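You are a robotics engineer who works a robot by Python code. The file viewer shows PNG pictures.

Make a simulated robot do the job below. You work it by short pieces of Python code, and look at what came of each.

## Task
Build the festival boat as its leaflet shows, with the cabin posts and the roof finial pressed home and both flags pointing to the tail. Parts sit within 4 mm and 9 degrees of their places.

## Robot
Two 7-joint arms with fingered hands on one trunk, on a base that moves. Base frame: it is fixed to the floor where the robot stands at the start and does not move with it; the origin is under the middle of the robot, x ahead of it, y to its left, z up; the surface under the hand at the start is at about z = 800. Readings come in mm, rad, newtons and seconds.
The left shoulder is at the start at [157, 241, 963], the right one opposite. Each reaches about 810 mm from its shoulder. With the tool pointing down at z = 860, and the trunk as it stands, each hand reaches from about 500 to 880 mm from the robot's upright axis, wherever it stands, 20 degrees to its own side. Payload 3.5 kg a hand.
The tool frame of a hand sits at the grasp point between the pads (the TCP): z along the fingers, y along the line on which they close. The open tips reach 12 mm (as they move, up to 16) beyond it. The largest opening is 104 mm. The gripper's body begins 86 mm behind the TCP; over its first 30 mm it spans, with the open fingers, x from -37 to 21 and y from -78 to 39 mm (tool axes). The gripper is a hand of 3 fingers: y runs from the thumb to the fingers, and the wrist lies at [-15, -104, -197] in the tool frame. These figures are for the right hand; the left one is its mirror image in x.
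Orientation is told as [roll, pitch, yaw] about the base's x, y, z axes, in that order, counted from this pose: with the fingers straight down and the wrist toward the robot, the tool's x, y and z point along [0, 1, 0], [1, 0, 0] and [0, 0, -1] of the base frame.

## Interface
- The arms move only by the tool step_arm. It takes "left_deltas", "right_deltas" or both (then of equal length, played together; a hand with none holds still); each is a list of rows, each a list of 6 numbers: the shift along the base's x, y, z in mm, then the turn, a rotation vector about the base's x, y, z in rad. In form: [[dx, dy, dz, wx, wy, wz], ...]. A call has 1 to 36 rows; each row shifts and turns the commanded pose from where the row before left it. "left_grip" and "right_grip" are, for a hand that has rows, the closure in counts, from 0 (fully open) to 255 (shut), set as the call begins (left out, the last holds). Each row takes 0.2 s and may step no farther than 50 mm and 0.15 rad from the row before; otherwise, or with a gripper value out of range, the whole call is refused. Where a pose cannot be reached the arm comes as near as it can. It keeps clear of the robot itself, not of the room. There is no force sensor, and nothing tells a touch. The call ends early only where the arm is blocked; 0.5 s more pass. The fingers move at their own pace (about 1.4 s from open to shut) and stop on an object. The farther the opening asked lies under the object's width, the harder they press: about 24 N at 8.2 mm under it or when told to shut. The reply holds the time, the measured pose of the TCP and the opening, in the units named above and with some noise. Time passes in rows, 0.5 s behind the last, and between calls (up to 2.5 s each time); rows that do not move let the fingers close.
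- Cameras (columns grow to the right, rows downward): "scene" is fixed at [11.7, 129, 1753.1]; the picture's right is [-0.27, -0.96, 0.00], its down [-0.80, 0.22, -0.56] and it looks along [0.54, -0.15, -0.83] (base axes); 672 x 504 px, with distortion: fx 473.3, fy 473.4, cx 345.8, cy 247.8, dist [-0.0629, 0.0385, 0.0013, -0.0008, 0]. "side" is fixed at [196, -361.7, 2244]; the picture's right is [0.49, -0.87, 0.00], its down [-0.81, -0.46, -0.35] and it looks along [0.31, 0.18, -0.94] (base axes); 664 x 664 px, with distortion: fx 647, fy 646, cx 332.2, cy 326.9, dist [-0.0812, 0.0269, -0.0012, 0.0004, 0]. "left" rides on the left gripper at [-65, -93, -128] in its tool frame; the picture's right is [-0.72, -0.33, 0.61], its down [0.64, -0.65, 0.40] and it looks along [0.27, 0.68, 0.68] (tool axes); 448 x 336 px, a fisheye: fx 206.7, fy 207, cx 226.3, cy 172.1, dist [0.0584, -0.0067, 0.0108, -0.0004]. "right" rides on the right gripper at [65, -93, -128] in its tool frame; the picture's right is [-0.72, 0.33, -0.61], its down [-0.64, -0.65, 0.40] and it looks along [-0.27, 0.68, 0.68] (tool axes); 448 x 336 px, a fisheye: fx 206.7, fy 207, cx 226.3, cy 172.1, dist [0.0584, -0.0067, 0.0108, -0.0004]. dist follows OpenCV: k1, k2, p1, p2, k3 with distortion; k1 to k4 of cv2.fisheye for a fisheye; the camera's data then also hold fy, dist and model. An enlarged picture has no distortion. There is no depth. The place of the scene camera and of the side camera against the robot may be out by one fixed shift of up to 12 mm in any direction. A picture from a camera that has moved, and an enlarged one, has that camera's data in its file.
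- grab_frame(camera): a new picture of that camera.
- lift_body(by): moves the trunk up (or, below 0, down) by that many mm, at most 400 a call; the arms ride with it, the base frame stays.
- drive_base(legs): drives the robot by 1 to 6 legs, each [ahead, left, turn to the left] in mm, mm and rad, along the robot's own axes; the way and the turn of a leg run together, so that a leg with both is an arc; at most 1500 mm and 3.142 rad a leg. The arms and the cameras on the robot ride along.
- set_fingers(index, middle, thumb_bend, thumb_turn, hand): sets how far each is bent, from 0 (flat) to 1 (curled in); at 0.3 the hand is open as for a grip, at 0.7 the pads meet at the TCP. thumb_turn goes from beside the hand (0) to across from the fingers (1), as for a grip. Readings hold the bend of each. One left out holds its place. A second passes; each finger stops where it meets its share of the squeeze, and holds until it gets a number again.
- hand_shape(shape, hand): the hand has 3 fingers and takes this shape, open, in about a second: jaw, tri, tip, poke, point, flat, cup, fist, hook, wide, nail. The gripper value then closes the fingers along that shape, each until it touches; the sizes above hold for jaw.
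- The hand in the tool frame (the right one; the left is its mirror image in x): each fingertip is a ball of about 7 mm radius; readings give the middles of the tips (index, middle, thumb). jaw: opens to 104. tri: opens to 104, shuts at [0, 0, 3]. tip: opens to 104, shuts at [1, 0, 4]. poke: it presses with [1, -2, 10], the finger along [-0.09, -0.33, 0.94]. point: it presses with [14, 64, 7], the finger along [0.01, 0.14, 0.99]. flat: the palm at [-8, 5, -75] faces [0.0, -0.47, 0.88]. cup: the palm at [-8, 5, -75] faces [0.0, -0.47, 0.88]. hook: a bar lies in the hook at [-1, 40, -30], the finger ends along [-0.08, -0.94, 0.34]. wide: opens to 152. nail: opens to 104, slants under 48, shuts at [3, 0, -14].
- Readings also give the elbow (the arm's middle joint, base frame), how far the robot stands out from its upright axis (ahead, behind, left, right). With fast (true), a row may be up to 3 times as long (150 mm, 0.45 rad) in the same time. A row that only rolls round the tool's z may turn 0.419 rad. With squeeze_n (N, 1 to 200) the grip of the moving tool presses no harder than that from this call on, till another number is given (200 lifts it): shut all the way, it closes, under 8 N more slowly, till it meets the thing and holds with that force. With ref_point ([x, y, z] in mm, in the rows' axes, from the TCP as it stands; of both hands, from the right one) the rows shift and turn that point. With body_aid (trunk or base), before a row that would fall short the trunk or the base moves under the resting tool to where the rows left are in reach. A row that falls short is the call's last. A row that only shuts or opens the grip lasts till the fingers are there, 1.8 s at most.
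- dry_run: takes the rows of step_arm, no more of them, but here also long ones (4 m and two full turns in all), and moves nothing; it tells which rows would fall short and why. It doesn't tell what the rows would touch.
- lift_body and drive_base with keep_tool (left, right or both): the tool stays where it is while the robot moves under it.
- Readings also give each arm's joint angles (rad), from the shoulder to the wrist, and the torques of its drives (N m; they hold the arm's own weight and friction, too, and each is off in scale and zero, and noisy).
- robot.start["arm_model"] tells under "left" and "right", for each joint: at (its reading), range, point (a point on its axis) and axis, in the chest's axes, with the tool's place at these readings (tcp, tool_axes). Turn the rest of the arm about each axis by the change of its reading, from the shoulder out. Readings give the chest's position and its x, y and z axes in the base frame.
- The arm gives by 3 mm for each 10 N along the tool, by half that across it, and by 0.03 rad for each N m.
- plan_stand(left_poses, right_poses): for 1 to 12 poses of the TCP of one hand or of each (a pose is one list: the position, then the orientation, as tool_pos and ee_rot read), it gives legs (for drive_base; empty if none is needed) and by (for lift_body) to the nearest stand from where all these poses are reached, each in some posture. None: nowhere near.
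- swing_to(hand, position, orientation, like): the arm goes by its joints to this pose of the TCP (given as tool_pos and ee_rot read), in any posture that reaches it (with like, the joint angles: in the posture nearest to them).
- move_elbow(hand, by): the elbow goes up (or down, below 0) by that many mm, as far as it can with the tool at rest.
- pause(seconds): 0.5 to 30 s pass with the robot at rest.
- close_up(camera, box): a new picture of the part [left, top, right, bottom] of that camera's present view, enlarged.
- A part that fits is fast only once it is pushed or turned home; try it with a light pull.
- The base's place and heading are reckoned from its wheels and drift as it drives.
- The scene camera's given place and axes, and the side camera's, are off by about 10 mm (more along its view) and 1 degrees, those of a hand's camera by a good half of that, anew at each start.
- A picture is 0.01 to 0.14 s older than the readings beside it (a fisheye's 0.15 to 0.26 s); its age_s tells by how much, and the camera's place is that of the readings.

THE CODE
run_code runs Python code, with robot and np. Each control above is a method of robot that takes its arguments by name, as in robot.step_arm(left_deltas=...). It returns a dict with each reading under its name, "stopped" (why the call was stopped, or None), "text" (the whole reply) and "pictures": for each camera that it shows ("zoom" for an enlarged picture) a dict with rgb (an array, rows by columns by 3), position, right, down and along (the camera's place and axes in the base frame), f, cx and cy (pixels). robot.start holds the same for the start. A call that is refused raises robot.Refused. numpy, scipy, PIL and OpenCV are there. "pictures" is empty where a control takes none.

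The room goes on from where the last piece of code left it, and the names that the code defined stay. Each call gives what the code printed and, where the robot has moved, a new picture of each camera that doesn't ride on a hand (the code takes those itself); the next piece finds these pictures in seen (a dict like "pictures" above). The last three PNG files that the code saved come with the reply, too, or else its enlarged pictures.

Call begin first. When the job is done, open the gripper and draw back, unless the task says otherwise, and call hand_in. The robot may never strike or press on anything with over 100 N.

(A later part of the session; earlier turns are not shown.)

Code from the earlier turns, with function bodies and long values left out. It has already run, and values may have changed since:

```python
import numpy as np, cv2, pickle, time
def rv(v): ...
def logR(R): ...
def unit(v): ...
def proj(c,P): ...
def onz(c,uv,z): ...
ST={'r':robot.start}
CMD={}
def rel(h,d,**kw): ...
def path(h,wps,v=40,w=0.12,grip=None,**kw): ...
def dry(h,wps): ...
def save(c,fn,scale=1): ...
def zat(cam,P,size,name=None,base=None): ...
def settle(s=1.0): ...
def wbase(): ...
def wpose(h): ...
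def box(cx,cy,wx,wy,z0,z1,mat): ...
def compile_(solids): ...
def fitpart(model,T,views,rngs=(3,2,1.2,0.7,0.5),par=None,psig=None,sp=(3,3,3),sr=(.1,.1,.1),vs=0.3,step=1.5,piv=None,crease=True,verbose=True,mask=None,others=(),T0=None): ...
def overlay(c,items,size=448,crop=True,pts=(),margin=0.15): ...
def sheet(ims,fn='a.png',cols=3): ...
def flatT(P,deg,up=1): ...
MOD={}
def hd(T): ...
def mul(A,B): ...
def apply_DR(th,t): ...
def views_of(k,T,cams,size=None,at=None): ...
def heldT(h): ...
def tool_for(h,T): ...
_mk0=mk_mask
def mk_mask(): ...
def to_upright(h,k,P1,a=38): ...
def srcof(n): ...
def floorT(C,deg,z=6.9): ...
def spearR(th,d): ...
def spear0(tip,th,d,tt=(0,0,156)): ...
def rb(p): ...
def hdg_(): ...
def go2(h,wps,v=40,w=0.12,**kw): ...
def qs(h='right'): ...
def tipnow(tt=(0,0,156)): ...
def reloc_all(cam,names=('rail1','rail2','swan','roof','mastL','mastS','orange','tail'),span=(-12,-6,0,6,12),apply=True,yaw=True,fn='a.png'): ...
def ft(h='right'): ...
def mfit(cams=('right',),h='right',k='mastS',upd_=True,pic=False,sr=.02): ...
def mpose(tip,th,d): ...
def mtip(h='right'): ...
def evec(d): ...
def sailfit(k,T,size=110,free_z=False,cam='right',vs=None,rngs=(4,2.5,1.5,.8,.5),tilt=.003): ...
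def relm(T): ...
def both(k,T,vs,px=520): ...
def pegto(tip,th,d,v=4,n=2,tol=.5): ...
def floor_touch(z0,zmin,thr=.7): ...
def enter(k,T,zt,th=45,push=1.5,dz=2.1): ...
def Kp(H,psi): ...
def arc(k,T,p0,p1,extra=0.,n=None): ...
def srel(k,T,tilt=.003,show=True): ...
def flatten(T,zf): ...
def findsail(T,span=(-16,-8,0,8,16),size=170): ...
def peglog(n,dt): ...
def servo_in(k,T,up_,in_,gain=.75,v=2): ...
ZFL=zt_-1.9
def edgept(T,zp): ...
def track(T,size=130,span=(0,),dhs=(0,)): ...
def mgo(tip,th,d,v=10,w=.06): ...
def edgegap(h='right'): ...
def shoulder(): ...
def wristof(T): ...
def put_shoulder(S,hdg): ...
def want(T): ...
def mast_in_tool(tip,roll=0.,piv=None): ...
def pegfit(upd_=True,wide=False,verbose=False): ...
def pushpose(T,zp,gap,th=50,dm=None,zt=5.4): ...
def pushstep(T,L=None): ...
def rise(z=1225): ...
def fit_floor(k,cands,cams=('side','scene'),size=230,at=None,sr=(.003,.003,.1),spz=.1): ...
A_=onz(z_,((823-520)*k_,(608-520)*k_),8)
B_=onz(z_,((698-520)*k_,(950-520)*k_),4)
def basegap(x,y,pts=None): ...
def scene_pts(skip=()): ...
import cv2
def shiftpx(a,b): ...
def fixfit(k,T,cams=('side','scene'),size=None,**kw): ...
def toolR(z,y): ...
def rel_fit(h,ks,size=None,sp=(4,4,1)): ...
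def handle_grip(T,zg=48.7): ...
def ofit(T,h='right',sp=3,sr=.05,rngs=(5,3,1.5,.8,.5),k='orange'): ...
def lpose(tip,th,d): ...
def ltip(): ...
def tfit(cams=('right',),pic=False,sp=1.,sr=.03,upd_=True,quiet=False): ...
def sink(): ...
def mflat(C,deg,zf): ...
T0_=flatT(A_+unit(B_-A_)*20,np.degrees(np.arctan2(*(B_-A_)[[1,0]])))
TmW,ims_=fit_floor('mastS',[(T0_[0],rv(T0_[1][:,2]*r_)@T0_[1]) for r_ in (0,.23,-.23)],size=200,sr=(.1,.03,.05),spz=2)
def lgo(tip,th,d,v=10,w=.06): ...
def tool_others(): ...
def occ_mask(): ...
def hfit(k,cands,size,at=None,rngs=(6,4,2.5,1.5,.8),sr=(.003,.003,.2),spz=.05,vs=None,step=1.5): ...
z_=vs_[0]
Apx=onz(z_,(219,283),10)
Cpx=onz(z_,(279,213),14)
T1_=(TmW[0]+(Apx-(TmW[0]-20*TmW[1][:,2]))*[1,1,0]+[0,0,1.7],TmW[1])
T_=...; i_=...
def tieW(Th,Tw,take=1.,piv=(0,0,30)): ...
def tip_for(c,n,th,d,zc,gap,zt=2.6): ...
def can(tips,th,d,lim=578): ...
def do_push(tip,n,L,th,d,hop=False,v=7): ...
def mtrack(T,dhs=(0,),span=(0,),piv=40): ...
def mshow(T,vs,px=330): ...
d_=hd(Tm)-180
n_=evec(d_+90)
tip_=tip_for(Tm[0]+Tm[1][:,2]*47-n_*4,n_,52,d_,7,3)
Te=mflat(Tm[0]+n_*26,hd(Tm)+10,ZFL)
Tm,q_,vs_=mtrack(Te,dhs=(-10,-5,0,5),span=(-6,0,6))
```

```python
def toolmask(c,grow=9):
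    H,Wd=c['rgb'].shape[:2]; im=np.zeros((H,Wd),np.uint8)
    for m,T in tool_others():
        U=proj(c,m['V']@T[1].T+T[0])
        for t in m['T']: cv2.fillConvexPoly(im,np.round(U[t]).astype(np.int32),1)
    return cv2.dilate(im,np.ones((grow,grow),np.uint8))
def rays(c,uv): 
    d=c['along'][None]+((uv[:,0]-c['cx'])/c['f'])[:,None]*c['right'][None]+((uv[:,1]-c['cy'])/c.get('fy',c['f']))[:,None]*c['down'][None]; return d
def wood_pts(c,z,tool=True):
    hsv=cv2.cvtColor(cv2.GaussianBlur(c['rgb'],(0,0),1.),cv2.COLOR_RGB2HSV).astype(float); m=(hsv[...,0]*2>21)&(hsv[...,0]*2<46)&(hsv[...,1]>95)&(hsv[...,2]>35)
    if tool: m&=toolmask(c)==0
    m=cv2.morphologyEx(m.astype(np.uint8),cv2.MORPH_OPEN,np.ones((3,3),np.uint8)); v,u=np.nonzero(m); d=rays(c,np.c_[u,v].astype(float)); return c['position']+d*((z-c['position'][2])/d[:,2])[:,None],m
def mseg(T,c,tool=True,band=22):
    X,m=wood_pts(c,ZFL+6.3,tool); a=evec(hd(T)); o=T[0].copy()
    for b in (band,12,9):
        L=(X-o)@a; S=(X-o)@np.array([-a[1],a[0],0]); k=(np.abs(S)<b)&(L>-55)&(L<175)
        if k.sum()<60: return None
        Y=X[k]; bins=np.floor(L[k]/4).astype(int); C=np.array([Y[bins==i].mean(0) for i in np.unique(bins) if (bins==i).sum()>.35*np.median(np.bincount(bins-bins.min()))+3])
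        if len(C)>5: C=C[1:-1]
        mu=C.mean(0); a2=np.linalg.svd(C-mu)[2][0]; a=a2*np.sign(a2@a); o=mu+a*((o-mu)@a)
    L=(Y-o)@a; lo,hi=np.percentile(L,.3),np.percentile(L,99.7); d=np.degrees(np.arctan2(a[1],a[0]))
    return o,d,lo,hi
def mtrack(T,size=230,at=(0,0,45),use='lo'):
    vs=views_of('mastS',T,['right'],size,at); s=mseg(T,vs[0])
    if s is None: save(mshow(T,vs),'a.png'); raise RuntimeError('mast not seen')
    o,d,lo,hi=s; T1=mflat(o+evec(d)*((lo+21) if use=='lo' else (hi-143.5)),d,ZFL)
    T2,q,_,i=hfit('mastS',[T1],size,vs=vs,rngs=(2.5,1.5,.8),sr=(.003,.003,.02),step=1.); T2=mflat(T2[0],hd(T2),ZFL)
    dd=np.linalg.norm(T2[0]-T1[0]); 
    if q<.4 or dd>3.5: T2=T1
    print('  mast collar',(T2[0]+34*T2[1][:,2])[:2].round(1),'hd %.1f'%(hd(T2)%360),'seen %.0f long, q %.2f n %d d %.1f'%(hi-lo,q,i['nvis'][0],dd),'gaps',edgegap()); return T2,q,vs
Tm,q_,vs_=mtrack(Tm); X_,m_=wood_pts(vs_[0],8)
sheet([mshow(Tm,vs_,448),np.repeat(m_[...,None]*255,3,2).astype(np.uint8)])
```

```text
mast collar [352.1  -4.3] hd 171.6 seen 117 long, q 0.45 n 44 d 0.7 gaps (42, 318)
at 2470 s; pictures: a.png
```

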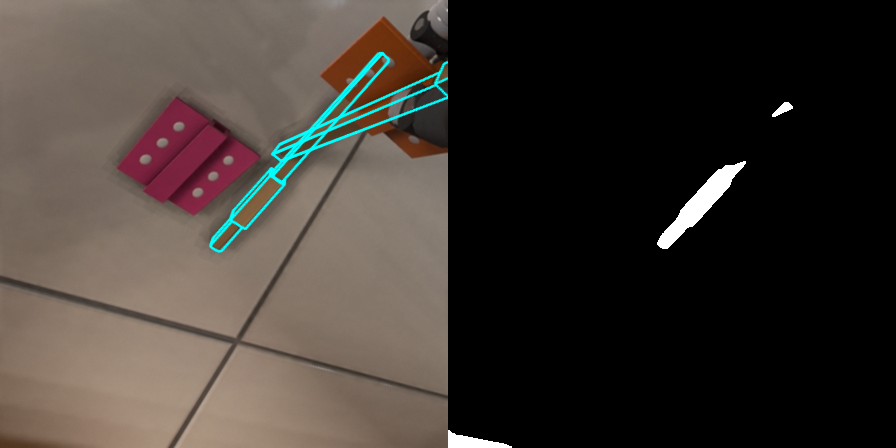

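```python
def follow(tip,th,d,lead,hdg=None,sx=112):
    "lift the tool, put the shoulder near the wrist, and come back over tip"
    cur=ltip()
    if cur[2]<ZFL+18: rel('right',[0,0,ZFL+20-cur[2]],v=10)
    W=wristof(tool_for('right',lpose(tip,th,d))); S=W[:2]+np.asarray(lead,float); S[0]=min(S[0],sx)
    put_shoulder(S,hdg if hdg is not None else hdg_()); lgo(tip+[0,0,18],th,d,v=25,w=.1); settle(.5); tfit(quiet=True)
def mstep(T,goal,th=52):
    C=(T[0]+34*T[1][:,2])[:2]; v=np.asarray(goal)-C; want=np.clip(np.degrees(np.arctan2(v[1],v[0])),80,128)+90; D=(want-hd(T)+180)%360-180
    if D>4: zm,hw,L=24,5.75,min(32,D*1.7); dh=L*.5
    elif D<-4: zm,hw,L=75,4,min(15,-D*.7); dh=-L*1.3
    else: zm,hw,L,dh=52.5,4,50,0
    L=min(L,np.linalg.norm(v))
    def plan(T): d=hd(T)-180+dh/2; n=evec(d+90); n0=evec(hd(T)-90); return tip_for(T[0]+T[1][:,2]*zm-n0*hw,n,th,d,6,4),n,d
    tip,n,d=plan(T)
    if not can([tip,tip+n*(L+4)],th,d):
        follow(tip,th,d,n[:2]*75+[-30,0],hdg=float(np.clip(d+80,66,100))); T,q,vs=mtrack(T); tip,n,d=plan(T)
        if not can([tip,tip+n*(L+4)],th,d): raise RuntimeError('still far')
    do_push(tip,n,L+4,th,d)
    P=T[0]+T[1][:,2]*zm+n*L; Te=mflat(P-evec(hd(T)+dh)*zm,hd(T)+dh,ZFL); T2,q,vs=mtrack(Te); print('   zm',zm,'L',round(L),'want %.0f'%want); ST['Tm']=T2
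    if min(edgegap())<25: raise RuntimeError('arm near the table')
    return T2,vs
ims_=[]
for i_ in range(4):
    Tm,vs_=mstep(Tm,(185,320)); ims_.append(mshow(Tm,vs_,300))
sheet(ims_,cols=4)
```

```text
t 2474.6 tip [  4.7 -11.3 158.1] or [-6.2  0.6 -9. ] q 0.62 0.93 thumb [11.8  4.9 12.4] mid [-10.5  -2.6  14.1]
  mast collar [353.6  24.2] hd 188.0 seen 94 long, q 0.42 n 47 d 0.2 gaps (35, 309)
   zm 24 L 32 want 207
  t 2479.0 tip [  2.6  -8.7 158.3] or [-6.1  0.5 -9.1] q 0.60 0.72 thumb [11.7  4.8 12.4] mid [-10.6  -2.7  14.3]
  mast collar [346.3  52.9] hd 204.6 seen 94 long, q 0.72 n 52 d 0.8 gaps (33, 312)
   zm 24 L 32 want 210
  t 2483.1 tip [ -1.5  -3.5 158.8] or [-6.5  0.4 -9. ] q 0.61 0.93 thumb [13.2  4.5 12.5] mid [-10.6  -2.5  14.2]
  mast collar [341.2  59.7] hd 210.2 seen 161 long, q 0.53 n 36 d 0.0 gaps (33, 318)
   zm 24 L 11 want 211
  t 2488.7 tip [  2.6  -4.8 158.7] or [-6.5  0.3 -8.9] q 0.62 0.80 thumb [13.3  4.3 12.3] mid [-10.5  -2.6  14.1]
  mast collar [319.3  97.2] hd 207.6 seen 115 long, q 0.62 n 151 d 0.8 gaps (52, 316)
   zm 52.5 L 50 want 211
at 2489 s; pictures: scene, side, a.png
```

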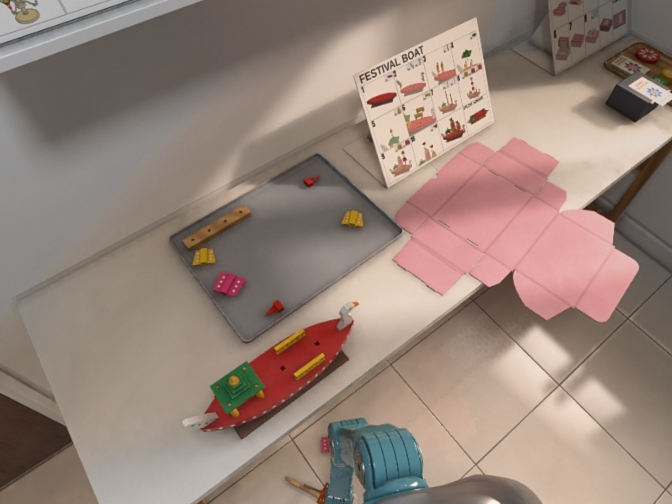

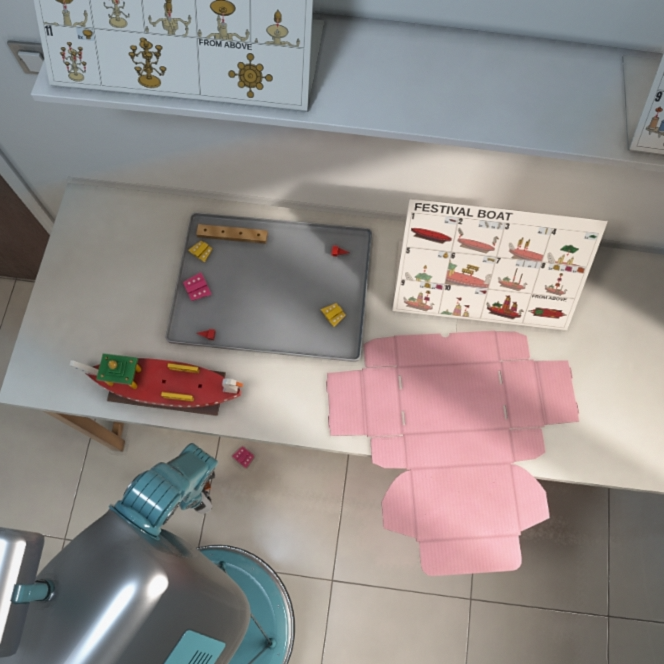

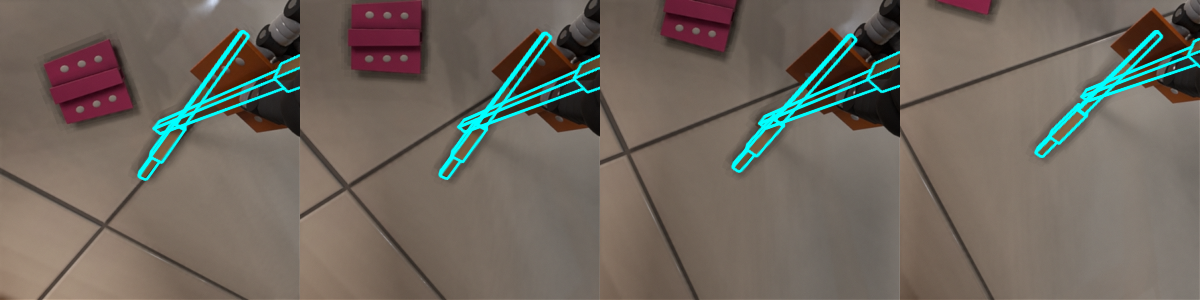

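```python
def mstep(T,goal,th=52,Lmax=75):
    C=(T[0]+34*T[1][:,2])[:2]; v=np.asarray(goal)-C; want=np.clip(np.degrees(np.arctan2(v[1],v[0])),80,128)+90; D=(want-hd(T)+180)%360-180
    if D>7: zm,hw,L=24,5.75,min(32,D*1.7); dh=L*.5
    elif D<-7: zm,hw,L=75,4,min(15,-D*.7); dh=-L*1.3
    else: zm,hw,L,dh=52.-np.clip(D,-3,3)*.6,4,Lmax,0
    L=min(L,np.linalg.norm(v))
    def plan(T): d=hd(T)-180+(dh/2 if dh else D*.5); n=evec(d+90); n0=evec(hd(T)-90); return tip_for(T[0]+T[1][:,2]*zm-n0*hw,n,th,d,6,4),n,d
    tip,n,d=plan(T)
    if not can([tip,tip+n*(L+4)],th,d):
        follow(tip,th,d,n[:2]*105+[-20,0],hdg=float(np.clip(d+65,66,100))); T,q,vs=mtrack(T); tip,n,d=plan(T)
        if not can([tip,tip+n*(L+4)],th,d): raise RuntimeError('still far')
    do_push(tip,n,L+4,th,d,v=9)
    P=T[0]+T[1][:,2]*zm+n*L; Te=mflat(P-evec(hd(T)+dh)*zm,hd(T)+dh,ZFL); T2,q,vs=mtrack(Te); print('   zm',zm,'L',round(L),'want %.0f'%want); ST['Tm']=T2
    if min(edgegap())<25: raise RuntimeError('arm near the table')
    return T2,vs
ims_=[]
for i_ in range(4):
    if np.linalg.norm((Tm[0]+34*Tm[1][:,2])[:2]-[185,381])<12: break
    Tm,vs_=mstep(Tm,(185,381)); ims_.append(mshow(Tm,vs_,300))
sheet(ims_,cols=4); qs()
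```

```text
t 2493.3 tip [  1.9  -7.1 158.3] or [-5.6  0.5 -9.3] q 0.59 0.83 thumb [13.   3.7 12.7] mid [-10.7  -2.9  14.4]
  mast collar [292.6 159.4] hd 197.4 seen 70 long, q 0.60 n 241 d 0.8 gaps (68, 272)
   zm 53.376785813014024 L 75 want 205
  t 2496.9 tip [  4.3  -4.8 158.5] or [-6.6  0.5 -9. ] q 0.58 0.68 thumb [13.   2.8 12.9] mid [-9.6 -1.  14. ]
  mast collar [289.  167.1] hd 202.0 seen 92 long, q 0.65 n 161 d 0.9 gaps (70, 230)
   zm 24 L 14 want 206
 base [-198.25  125.76    1.15] chest z 909.0
  mast collar [289.2 169.3] hd 202.1 seen 114 long, q 0.56 n 240 d 1.0 gaps (69, 207)
  t 2507.8 tip [  3.8  -1.1 158.9] or [-6.1  0.4 -8.7] q 0.57 0.71 thumb [12.7  4.8 11.8] mid [-9.4 -2.5 11.9]
  mast collar [260.  233.5] hd 204.0 seen 117 long, q 0.59 n 317 d 0.4 gaps (85, 188)
   zm 50.2 L 75 want 206
  t 2513.1 tip [  1.9  -7.9 158.5] or [-5.8  1.  -8.9] q 0.60 0.75 thumb [13.   4.  12.6] mid [-11.5  -1.9  13.4]
  mast collar [224.8 301.2] hd 213.2 seen 113 long, q 0.70 n 308 d 0.8 gaps (98, 180)
   zm 50.211443511012774 L 75 want 207
 q [ 0.48  0.37 -1.44  0.86  0.05 -0.5  -1.14] elb [178. 189. 606.] tcp [132.9 237.4 127.9] chest [-122.  284.  909.] [-2.0, 752.0] [625.0, 240.0, 582.0, 389.0]
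at 2513 s; pictures: scene, side, a.png
```

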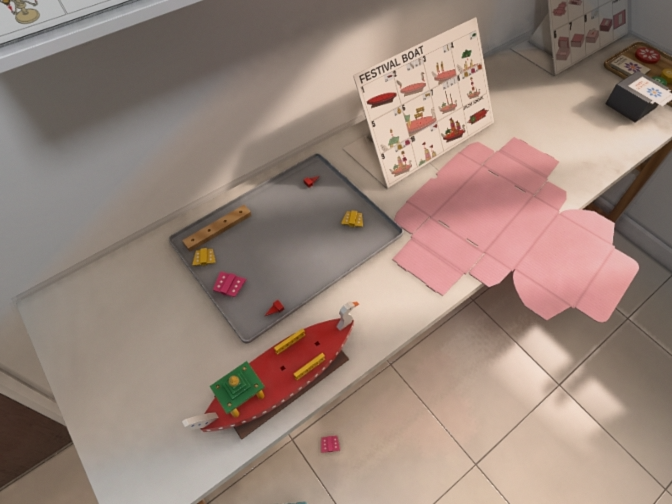

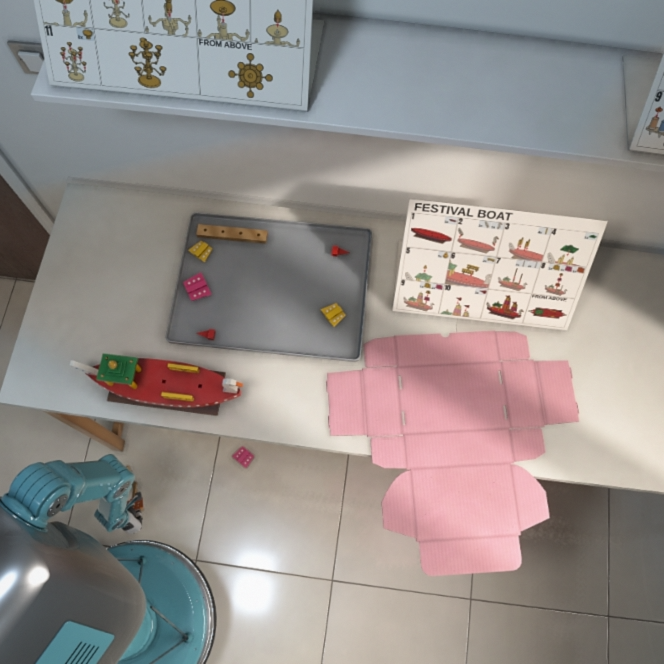

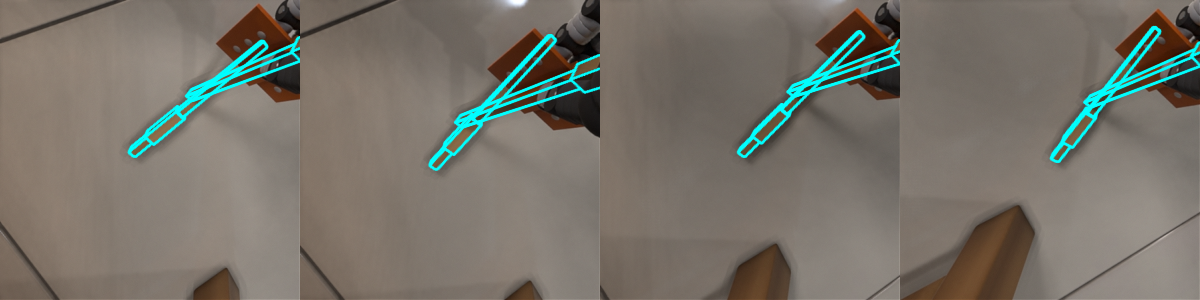

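```python
MOD['leg']=compile_([box(0,0,36,36,0,260,'wood')]); LEGT=(np.array([329.4,381.7,ZFL]),rv([0,0,np.radians(3.3)]))
def legfit(T=None,span=(-10,0,10),apply=True):
    T=T or LEGT; vs=views_of('leg',T,['right'],120,(-10,0,25))
    T2,q,vs,i=hfit('leg',[(T[0]+[dx,dy,0],T[1]) for dx in span for dy in span],120,vs=vs,rngs=(6,4,2,1,.6),sr=(.002,.002,.04),step=1.)
    print('  leg',(T2[0]-LEGT[0]).round(1),'yaw %.1f'%np.degrees(logR(T2[1]@LEGT[1].T)[2]),'q %.2f'%q,i['nvis']); return T2,vs
T_,vl_=legfit(); ims_=[overlay(vl_[0],[(MOD['leg'],T_)],400,crop=False)]
sh_=(LEGT[0]-T_[0])*[1,1,0]
if np.linalg.norm(sh_)<20: apply_DR(0,sh_); Tm=(Tm[0]+sh_,Tm[1])
Tm,vs_=mstep(Tm,(188,381),Lmax=90); ims_.append(mshow(Tm,vs_,400)); sheet(ims_)
```

```text
leg [-2.2 -7.6  0. ] yaw -1.7 q 0.48 [329]
  t 2518.0 tip [  2.   -6.8 158.8] or [-6.   0.7 -8.8] q 0.60 0.67 thumb [12.8  4.5 12.3] mid [-11.6  -1.8  13.3]
  mast collar [188.3 376.6] hd 209.2 seen 122 long, q 0.53 n 319 d 0.6 gaps (109, 149)
   zm 53.8 L 82 want 208
at 2518 s; pictures: scene, side, a.png
```

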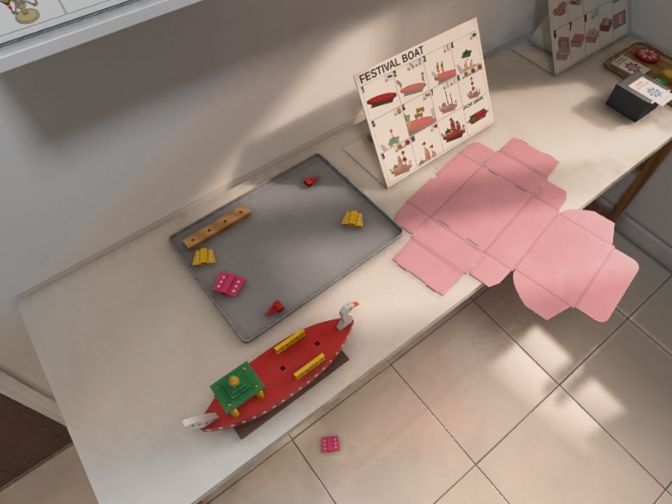

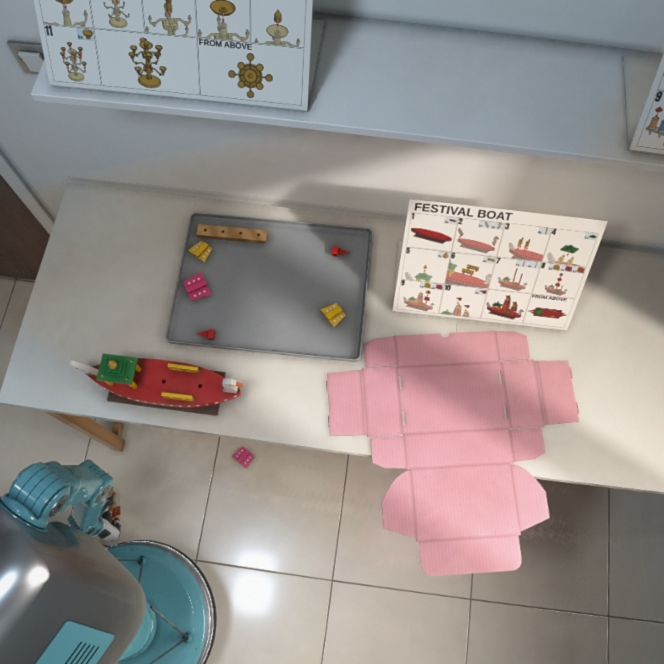

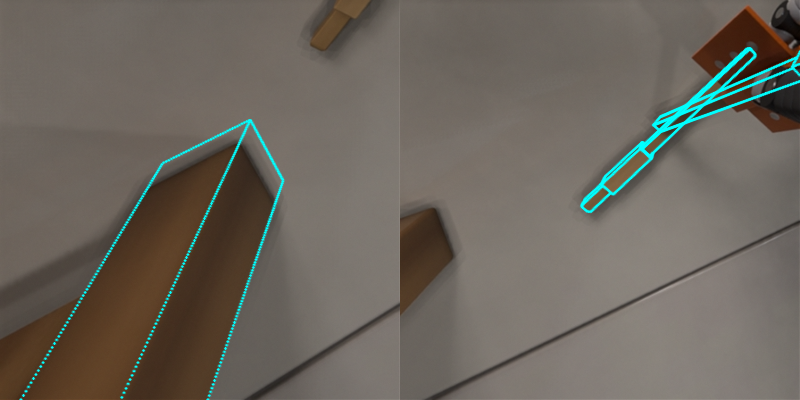

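```python
def legfit(T=None,span=(-12,-6,0,6,12),apply=True):
    T=T or LEGT; vs=views_of('leg',T,['right'],110,(-10,0,15)); m0=occ_mask(); mk=lambda X,c:m0(X,c)&(X[:,2]<45); res=[]
    for dx in span:
        for dy in span:
            try: T2,info=fitpart(MOD['leg'],(T[0]+[dx,dy,0],T[1]),vs,rngs=(4,2,1,.6),sp=(6,6,.05),sr=(.002,.002,.04),mask=mk,verbose=False,vs=.01,step=1.); res.append((info['inl'][0],info['nvis'][0],T2))
            except Exception: pass
    n,v,T2=max(res,key=lambda t:t[0]); print('  leg',(T2[0]-LEGT[0]).round(1),'yaw %.1f'%np.degrees(logR(T2[1]@LEGT[1].T)[2]),n,v); return T2,vs
T_,vl_=legfit((LEGT[0]+[8,5,0],LEGT[1])); save(overlay(vl_[0],[(MOD['leg'],T_)],500,crop=False),'a.png')
```

```text
leg [ 7.2  6.7 -0. ] yaw -0.8 90 201
at 2518 s; pictures: a.png
```

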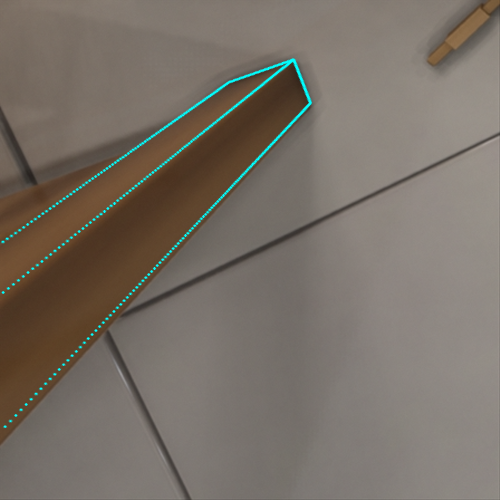

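```python
sh_=(LEGT[0]-T_[0])*[1,1,0]; apply_DR(0,sh_); Tm=(Tm[0]+sh_,Tm[1])
def swing(T,h1,th=56,d=20,zm=95,hop=True,use='lo'):
    h0=hd(T)%360; h0+=360*round((h1-h0)/360-.0) if abs(h1-h0)>200 else 0; s=np.sign(h1-h0); C=T[0]+34*T[1][:,2]; pts=[]
    def at(h,gap): n=evec(h+90*s); return tip_for(C+evec(h)*(zm-34)-n*4,n,th,d,6,gap),n
    tip,n=at(h0,5); N=max(2,int(abs(h1-h0)/7)); pts=[at(h0+(h1-h0)*i/N,0)[0] for i in range(N+1)]
    if not can([tip]+pts,th,d): raise RuntimeError('far')
    if hop:
        rel('right',[0,0,ZFL+22-ltip()[2]],v=10); lgo(tip+[0,0,19],th,d,v=20,w=.1); settle(.5); tfit(quiet=True)
    lgo(tip,th,d,v=10); settle(.5); tfit(quiet=True); off=CMD['right'][0]-ltip(); R=CMD['right'][1]
    path('right',[(p+off,R) for p in pts],v=9); rel('right',-at(h1,0)[1]*4,v=4); settle(.5); tfit()
    return mtrack(mflat(C-34*evec(h1),h1,ZFL),use=use)
rel('right',-evec(119)*5,v=5)
Tm,q_,vs_=swing(Tm,275); ims_=[mshow(Tm,vs_,400)]
Tm,q_,vs_=swing(Tm,345,hop=False); ims_.append(mshow(Tm,vs_,400)); sheet(ims_)
```

```text
right hand would fall short: row 1 (row 1: the arm would meet the robot's body; short by 37.0 mm and 0.14 rad; no clear posture reaches the last pose from here; it does with the base 0.0 mm ahead and 100.0 to the left; with body_aid the robot looks for a place from which the rows are in reach)
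right
Traceback (most recent call last):
  File "code308", line 14, in <module>
    Tm,q_,vs_=swing(Tm,275); ims_=[mshow(Tm,vs_,400)]
              ~~~~~^^^^^^^^
  File "code308", line 9, in swing
    rel('right',[0,0,ZFL+22-ltip()[2]],v=10); lgo(tip+[0,0,19],th,d,v=20,w=.1); settle(.5); tfit(quiet=True)
                                              ~~~^^^^^^^^^^^^^^^^^^^^^^^^^^^^^
  File "code300", line 11, in lgo
    if 'every row' not in t: print(t[:300]); raise RuntimeError('reach')
                                             ^^^^^^^^^^^^^^^^^^^^^^^^^^^
RuntimeError: reach
at 2520 s; pictures: scene, side
```

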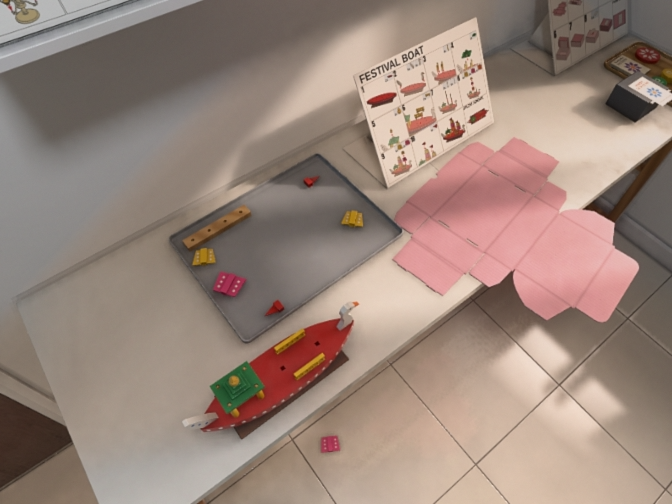

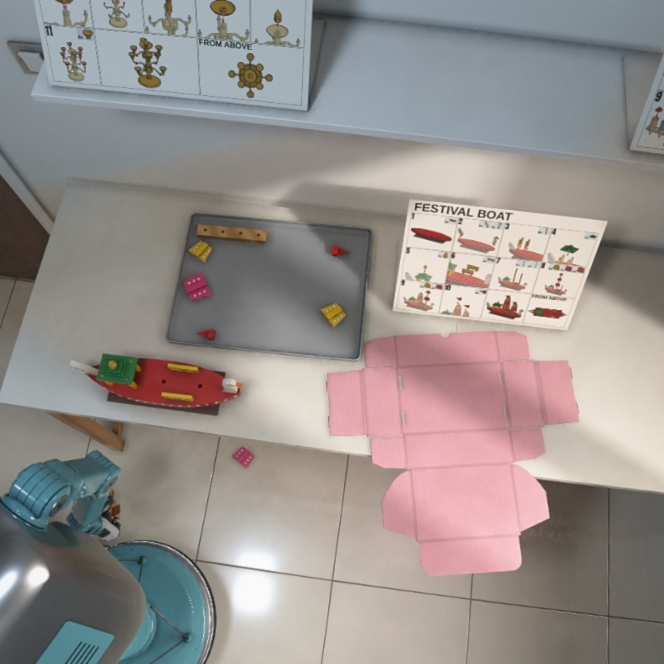

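```python
put_shoulder(np.array([5,235]),hdg_()); tfit(quiet=True)
lgo(Tm[0]+Tm[1][:,2]*80+[-10,18,16],56,20,v=20); settle(.5); tfit(); Tm,q_,vs_=mtrack(Tm)
Tm,q_,vs_=swing(Tm,275); ims_=[mshow(Tm,vs_,400)]
Tm,q_,vs_=swing(Tm,345,hop=False); ims_.append(mshow(Tm,vs_,400)); sheet(ims_)
```

```text
base [-289.45  178.46    1.15] chest z 909.0
  t 2523.3 tip [  0.9  -7.  158.8] or [-6.1  0.9 -8.7] q 0.59 0.99 thumb [12.5  4.9 12.9] mid [-11.4  -1.9  13.2]
  mast collar [180.2 372. ] hd 209.1 seen 162 long, q 0.55 n 572 d 0.4 gaps (160, 172)
  t 2530.0 tip [  3.2  -4.3 159. ] or [-7.   0.7 -8.5] q 0.55 0.94 thumb [12.6  4.7 13.1] mid [-11.3  -1.8  13.1]
  mast collar [182.3 367. ] hd 271.2 seen 162 long, q 0.72 n 569 d 0.8 gaps (153, 174)
  t 2534.7 tip [  0.9  -3.8 159.2] or [-6.   0.5 -8.5] q 0.54 0.90 thumb [13.5  3.8 11.9] mid [-9.1 -1.7 13.4]
  mast collar [221.  354.2] hd 337.9 seen 128 long, q 0.32 n 517 d 0.4 gaps (138, 142)
at 2535 s; pictures: scene, side, a.png
```

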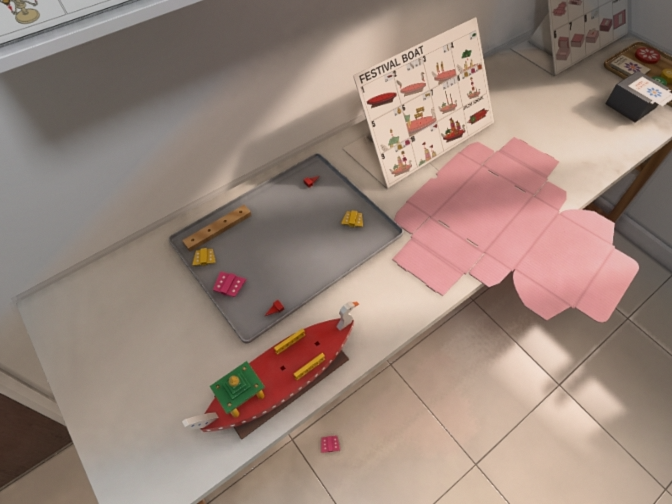

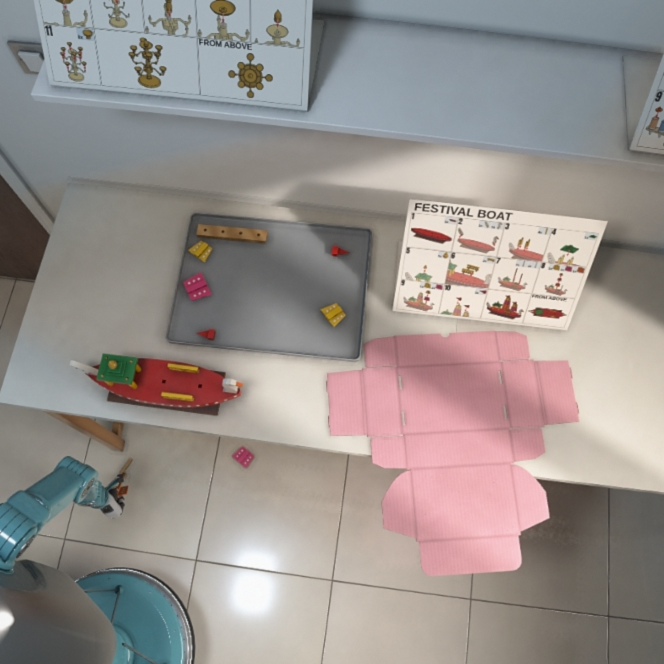

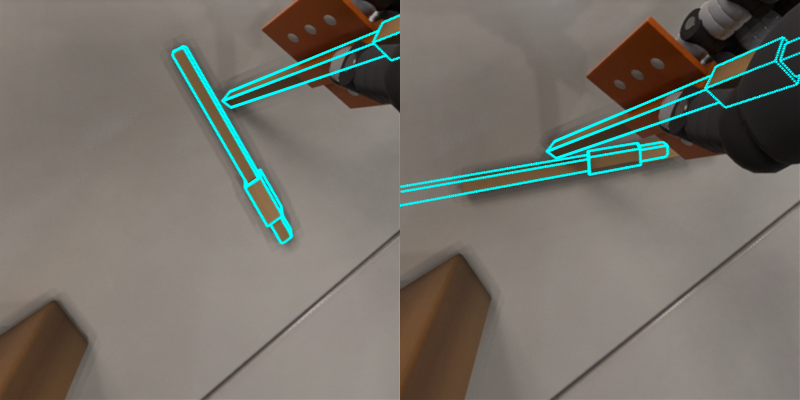

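```python
Tm,q_,vs_=mtrack(mflat(np.array([186,367,0])-34*evec(338),338,ZFL),use='hi',at=(0,0,70),size=200)
C_=Tm[0]+34*Tm[1][:,2]; ht_=360+np.degrees(np.arctan2(380.7-C_[1],311.4-C_[0])); print(ht_, np.linalg.norm(C_[:2]-[312.6,362.9]))
Tm,q_,vs_=swing(Tm,ht_+2,hop=False,use='hi',d=10); ims_=[mshow(Tm,vs_,400)]
T_,vl_=legfit(span=(-5,0,5)); ims_.append(overlay(vl_[0],[(MOD['leg'],T_),(MOD['mastS'],Tm)],400,crop=False)); sheet(ims_)
print('top end',(Tm[0]+142.7*Tm[1][:,2]).round(1),'peg tip',(Tm[0]-20*Tm[1][:,2]).round(1))
```

```text
mast collar [189.  366.5] hd 338.6 seen 128 long, q 0.68 n 414 d 2.4 gaps (138, 142)
366.6021270989417 123.64226094033872
  t 2539.0 tip [  0.8  -4.5 159. ] or [-5.4  0.4 -8.7] q 0.58 0.82 thumb [13.4  4.  12.4] mid [-9.4 -1.9 13.6]
  mast collar [220.1 371. ] hd 5.2 seen 124 long, q 0.29 n 270 d 1.8 gaps (146, 126)
  leg [-2.4  1.1 -0. ] yaw -0.8 108 201
top end [328.3 380.9   5.7] peg tip [166.3 366.1   8.3]
at 2539 s; pictures: scene, side, a.png
```

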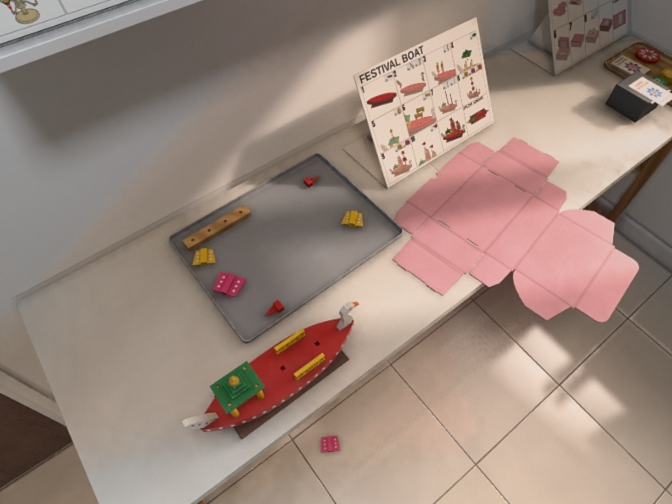

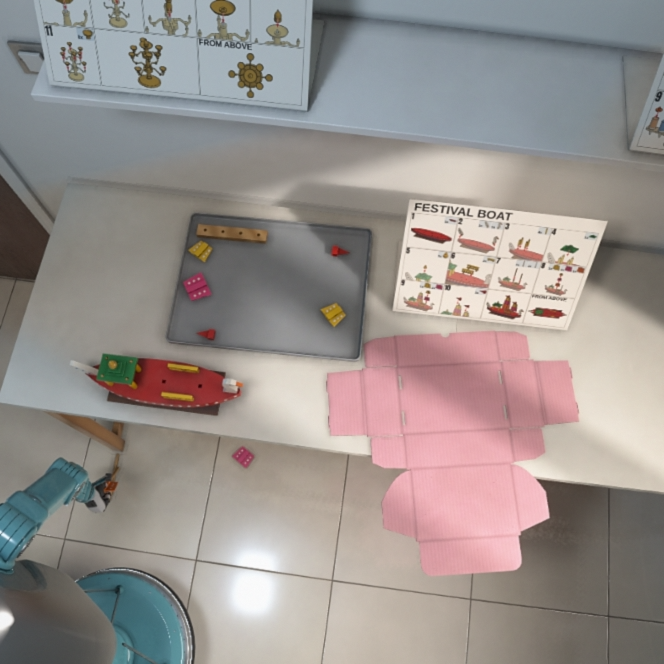

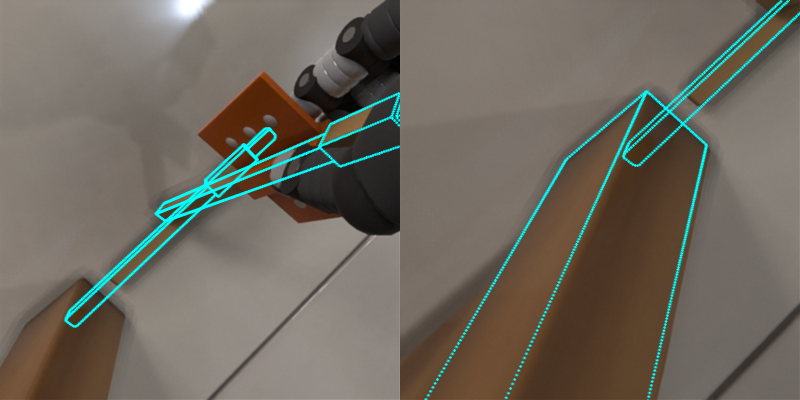

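```python
MS=mflat(np.array([298,378,0])-142.7*evec(5.2),5.2,ZFL)
rel('right',[0,-8,0],v=5); rel('right',[0,0,20],v=10)
TsW,ims_=fit_floor('pink2',[floorT([361+dx_,-57+dy_],-5,5) for dx_ in (-5,5) for dy_ in (-5,5)],size=130)
S_=shoulder(); lgo(np.array([S_[0]+225,S_[1]-20,ZFL+22]),52,0,v=25); settle(.5)
put_shoulder(np.array([112,-70]),66); print(edgegap()); tfit()
def strack(T,size=140,span=(0,),dhs=(0,)):
    C=T[0]+T[1][:,2]*25; c=[flatT(C+[dx,dy,0]-evec(hd(T)+dh)*25,hd(T)+dh) for dx in span for dy in span for dh in dhs]
    T2,q,vs,i=hfit('pink2',[flatten(t,ZFL) for t in c],size,at=(0,0,25)); T2=flatten(T2,ZFL)
    print('  sail centre',(T2[0]+25*T2[1][:,2])[:2].round(1),'hd %.1f q %.2f n %d'%(hd(T2),q,i['nvis'][0]),'gaps',edgegap()); return T2,q,vs
def pink_centre(c):
    hsv=cv2.cvtColor(c['rgb'],cv2.COLOR_RGB2HSV).astype(float); m=(hsv[...,0]*2>315)&(hsv[...,0]*2<352)&(hsv[...,1]>120); v,u=np.nonzero(m); d=rays(c,np.c_[u,v].astype(float)); return (c['position']+d*((ZFL+9-c['position'][2])/d[:,2])[:,None]).mean(0),m.sum()
def sshow(T,vs,px=330): return overlay(vs[0],[(MOD['pink2'],T),(MOD['mastL'],heldT('right'))],px,crop=False)
c_,n_=pink_centre(zat('right',TsW[0]+25*TsW[1][:,2],200)); print(c_,n_)
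Ts,q_,vs_=strack(flatT(c_-25*evec(hd(TsW)),hd(TsW)),span=(-4,0,4))
Ts=tieW(Ts,TsW,take=.7,piv=(0,0,25)); print(edgegap()); save(sshow(Ts,[zat('right',Ts[0],140)],450),'a.png')
```

```text
pink2 [344.6 -47.    5. ] hd -29.4 q 0.66
 base [-180.62 -133.46    1.16] chest z 908.0
(41, 400)
  t 2545.6 tip [ -1.1  -5.9 158.9] or [-5.3  0.3 -8.8] q 0.62 0.96 thumb [13.4  3.8 12.5] mid [-9.5 -1.9 13.7]
[366.54 -51.89  10.69] 7848
  sail centre [363.3 -56.3] hd -28.9 q 0.02 n 23 gaps (41, 400)
  tie: yaw -0.4 shift [ 3. -3.]
(39, 401)
at 2546 s; pictures: scene, side, a.png
```

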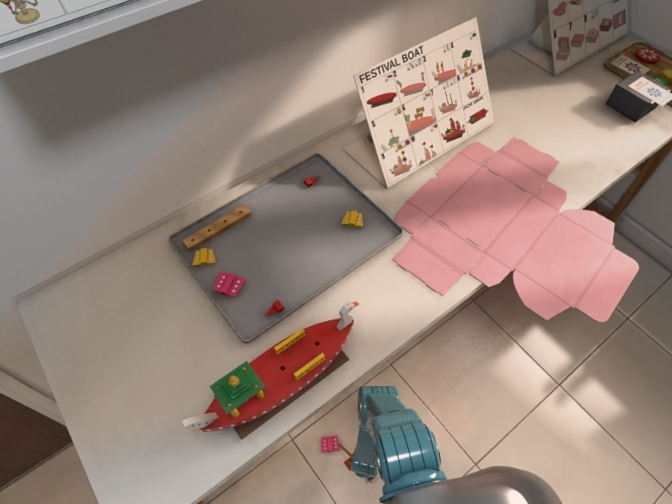

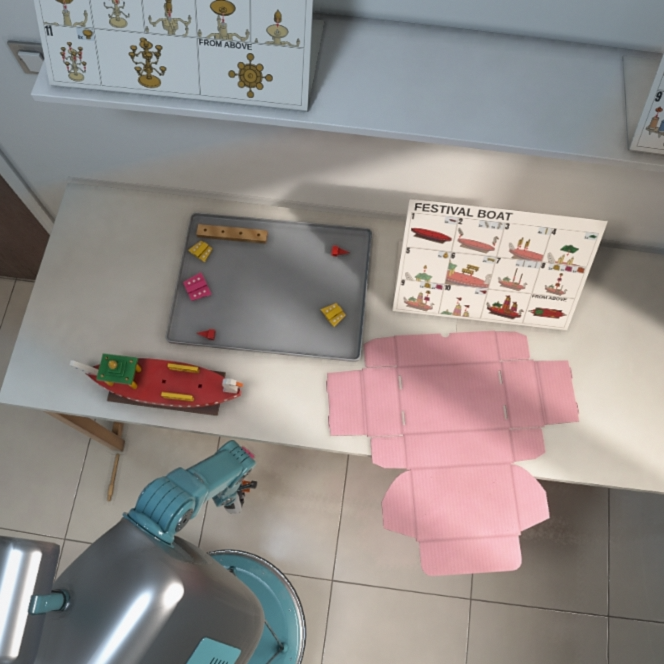

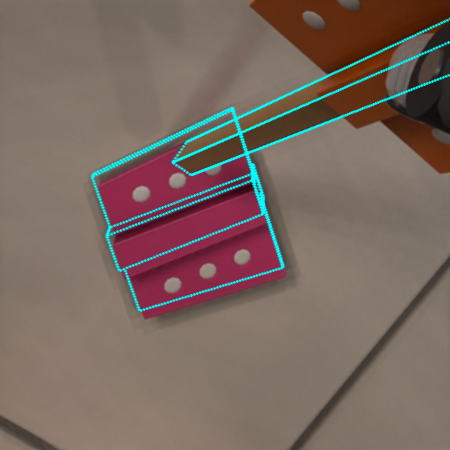

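```python
def occ_mask():
    mk=_mk0(); ms=tool_others()
    def mask(X,c):
        ok=mk(X,c); uv=proj(c,X); H,Wd=c['rgb'].shape[:2]; im=toolmask(c,7); i=np.clip(np.round(uv).astype(int),[0,0],[Wd-1,H-1]); return ok&(im[i[:,1],i[:,0]]==0)
    return mask
Ts,q_,vs_=strack(Ts,span=(-5,0,5)); Ts=tieW(Ts,TsW,take=.5,piv=(0,0,25))
def sstep(T,want,Lmax=60,th=52,left=999):
    D=(want-hd(T)+180)%360-180; off=np.clip(np.sign(D)*2*(abs(D)>3)+D*.6,-17,17); zp=28+off; L=min(left,(24 if abs(off)>11 else 35 if abs(off)>6 else Lmax)); dh=np.sign(off)*max(abs(off)-3,0)*L*.05
    def plan(T): d=hd(T)+6.9+dh/2; n=evec(d+90); return tip_for(edgept(T,zp),n,th,d,7,4,zt=3.2),n,d
    tip,n,d=plan(T); hop=np.linalg.norm((ltip()-tip)[:2])>28 and ltip()[2]<ZFL+15 and (ltip()-tip)@n>12
    if not can([tip,tip+n*(L+4)],th,d):
        follow(tip,th,d,n[:2]*95+[-45,0],hdg=float(np.clip(d+55,66,100))); T,q,vs=strack(T,span=(-4,0,4)); tip,n,d=plan(T)
        if not can([tip,tip+n*(L+4)],th,d): raise RuntimeError('still far')
    elif ltip()[2]>ZFL+15: lgo(tip+[0,0,17],th,d,v=20,w=.1); settle(.5); tfit(quiet=True)
    do_push(tip,n,L+4,th,d,hop=hop,v=6 if L<30 else 9)
    Te=flatT(T[0]+25*T[1][:,2]+n*L*(1-abs(off)/90)-25*evec(hd(T)+dh),hd(T)+dh)
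    T2,q,vs=strack(Te,dhs=(-8,0,8))
    if q<.55:
        c,_=pink_centre(vs[0]); T2,q,vs=strack(flatT(c-25*evec(hd(Te)),hd(Te)),span=(-5,0,5),dhs=(-20,-10,0,10,20))
    print('   zp %.0f L %.0f want %.0f'%(zp,L,want)); ST['Ts']=T2
    if q<.45: save(sshow(T2,vs),'a.png'); raise RuntimeError('lost')
    if min(edgegap())<25: raise RuntimeError('arm near the table')
    return T2,vs
def swant(T,goal): v=np.asarray(goal)-(T[0]+25*T[1][:,2])[:2]; return np.degrees(np.arctan2(v[1],v[0]))-96.9,np.linalg.norm(v)
ims_=[]
for i_ in range(4):
    w_,l_=swant(Ts,(88,290)); Ts,vs_=sstep(Ts,w_); ims_.append(sshow(Ts,vs_,300))
sheet(ims_,cols=4)
```

```text
sail centre [367.6 -55.8] hd -29.3 q 0.57 n 315 gaps (39, 401)
  tie: yaw -0.1 shift [-1.3 -3.5]
  t 2551.5 tip [  7.5  -9.  158.4] or [-5.7  0.4 -8.7] q 0.67 0.94 thumb [13.5  3.7 12.6] mid [-9.5 -1.7 13.4]
  sail centre [370.1 -45.1] hd -19.3 q 0.54 n 281 gaps (44, 361)
  sail centre [370.1 -45. ] hd -19.3 q 0.57 n 280 gaps (44, 361)
   zp 45 L 24 want 32
  t 2555.7 tip [  5.5  -4.4 158.5] or [-6.1  0.6 -8.9] q 0.59 0.93 thumb [12.   3.6 11.7] mid [-10.4  -1.3  13.3]
  sail centre [370.1 -22.6] hd -8.5 q 0.64 n 287 gaps (38, 369)
   zp 45 L 24 want 33
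  t 2560.5 tip [ 10.9  -7.2 158.6] or [-7.1  1.2 -8.1] q 0.57 0.78 thumb [13.9  4.7 11.9] mid [-10.3  -2.7  12.5]
  sail centre [364.7  -0. ] hd 8.8 q 0.56 n 273 gaps (45, 358)
   zp 45 L 24 want 35
  t 2565.2 tip [  4.9  -6.8 158.6] or [-6.5  0.7 -8.8] q 0.60 0.92 thumb [12.   4.7 12.1] mid [-10.4  -2.   12.8]
  sail centre [358.2  15.7] hd 22.6 q 0.61 n 275 gaps (37, 380)
   zp 45 L 24 want 37
at 2565 s; pictures: scene, side, a.png
```

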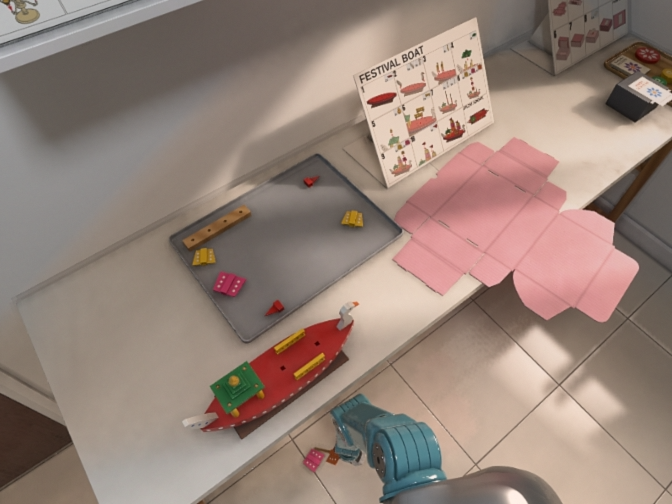

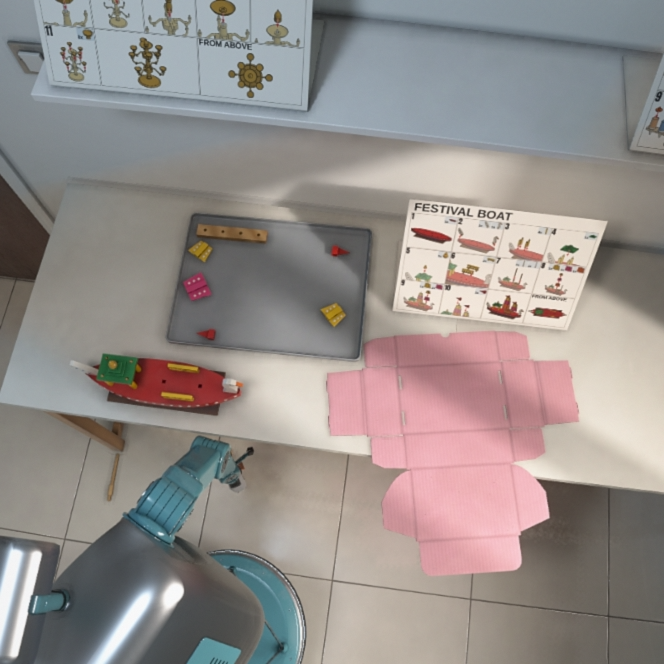

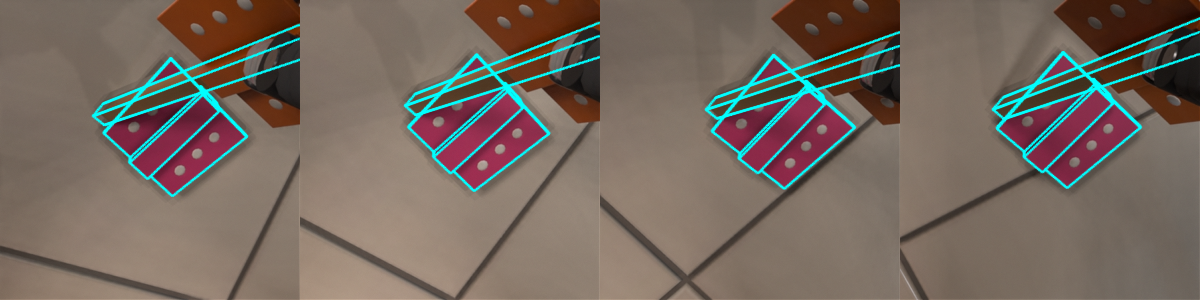

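```python
def can(tips,th,d,lim=578):
    S=shoulder(); b=wbase()[:2]
    for p in tips:
        T=tool_for('right',lpose(p,th,d)); W=wristof(T)
        if np.linalg.norm(W-S)>lim or np.linalg.norm(W[:2]-b)<308 or np.linalg.norm(T[0][:2]-b)<330: return False
    return True
def follow(tip,th,d,lead,hdg=None,sx=112):
    cur=ltip()
    if cur[2]<ZFL+18: rel('right',[0,0,ZFL+20-cur[2]],v=10)
    W=wristof(tool_for('right',lpose(tip,th,d))); hdg=hdg if hdg is not None else hdg_(); out=rv([0,0,np.radians(hdg)])@unit(np.array([176,-240.5,0]))
    S=W[:2]+np.asarray(lead,float)-out[:2]*45; S[0]=min(S[0],sx)
    put_shoulder(S,hdg); lgo(tip+[0,0,18],th,d,v=25,w=.1); settle(.5); tfit(quiet=True)
_s=srcof('sstep').replace("n[:2]*95+[-45,0],hdg=float(np.clip(d+55,66,100))","n[:2]*105,hdg=66."); exec(_s)
ims_=[]
for i_ in range(6):
    w_,l_=swant(Ts,(88,290))
    if l_<25: break
    Ts,vs_=sstep(Ts,w_,Lmax=65,left=l_); ims_.append(sshow(Ts,vs_,260))
sheet(ims_,cols=6)
```

```text
t 2569.7 tip [  6.1  -6.7 158.6] or [-6.6  0.5 -8.7] q 0.61 0.95 thumb [13.4  3.2 12.8] mid [-10.5  -2.   12.8]
  sail centre [347.1  31.7] hd 31.5 q 0.55 n 292 gaps (41, 369)
   zp 39 L 24 want 38
  t 2573.6 tip [  2.1  -4.1 158.8] or [-6.5  0.4 -8.8] q 0.64 0.94 thumb [13.3  3.2 12.9] mid [-10.6  -2.1  13. ]
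  sail centre [322.7  58. ] hd 34.3 q 0.62 n 302 gaps (41, 363)
   zp 34 L 35 want 38
  t 2577.8 tip [  3.4  -5.4 158.7] or [-6.5  0.4 -8.8] q 0.65 0.83 thumb [13.3  3.2 12.9] mid [-10.5  -2.   12.9]
  sail centre [279.8 101.3] hd 40.2 q 0.59 n 286 gaps (51, 337)
   zp 32 L 65 want 38
  t 2582.8 tip [  5.2  -5.3 158.7] or [-6.7  0.4 -8.7] q 0.67 0.84 thumb [13.3  3.2 12.9] mid [-10.6  -2.1  12.9]
  sail centre [236.9 146.5] hd 33.1 q 0.56 n 296 gaps (64, 319)
   zp 27 L 65 want 39
  t 2587.8 tip [  7.1  -2.9 159.1] or [-7.3  0.5 -8.2] q 0.64 0.82 thumb [13.5  4.2 12.3] mid [-10.2  -1.8  12.4]
  sail centre [193.3 187.9] hd 35.8 q 0.53 n 300 gaps (89, 298)
  sail centre [193.3 187.9] hd 35.9 q 0.55 n 299 gaps (89, 298)
   zp 34 L 65 want 39
  t 2592.1 tip [  6.   -3.4 158.9] or [-6.3  0.1 -8.5] q 0.65 0.85 thumb [12.6  4.4 12.2] mid [-9.8 -0.8 11.8]
  sail centre [149.5 235.4] hd 31.4 q 0.62 n 297 gaps (110, 294)
   zp 32 L 65 want 39
at 2592 s; pictures: scene, side, a.png
```

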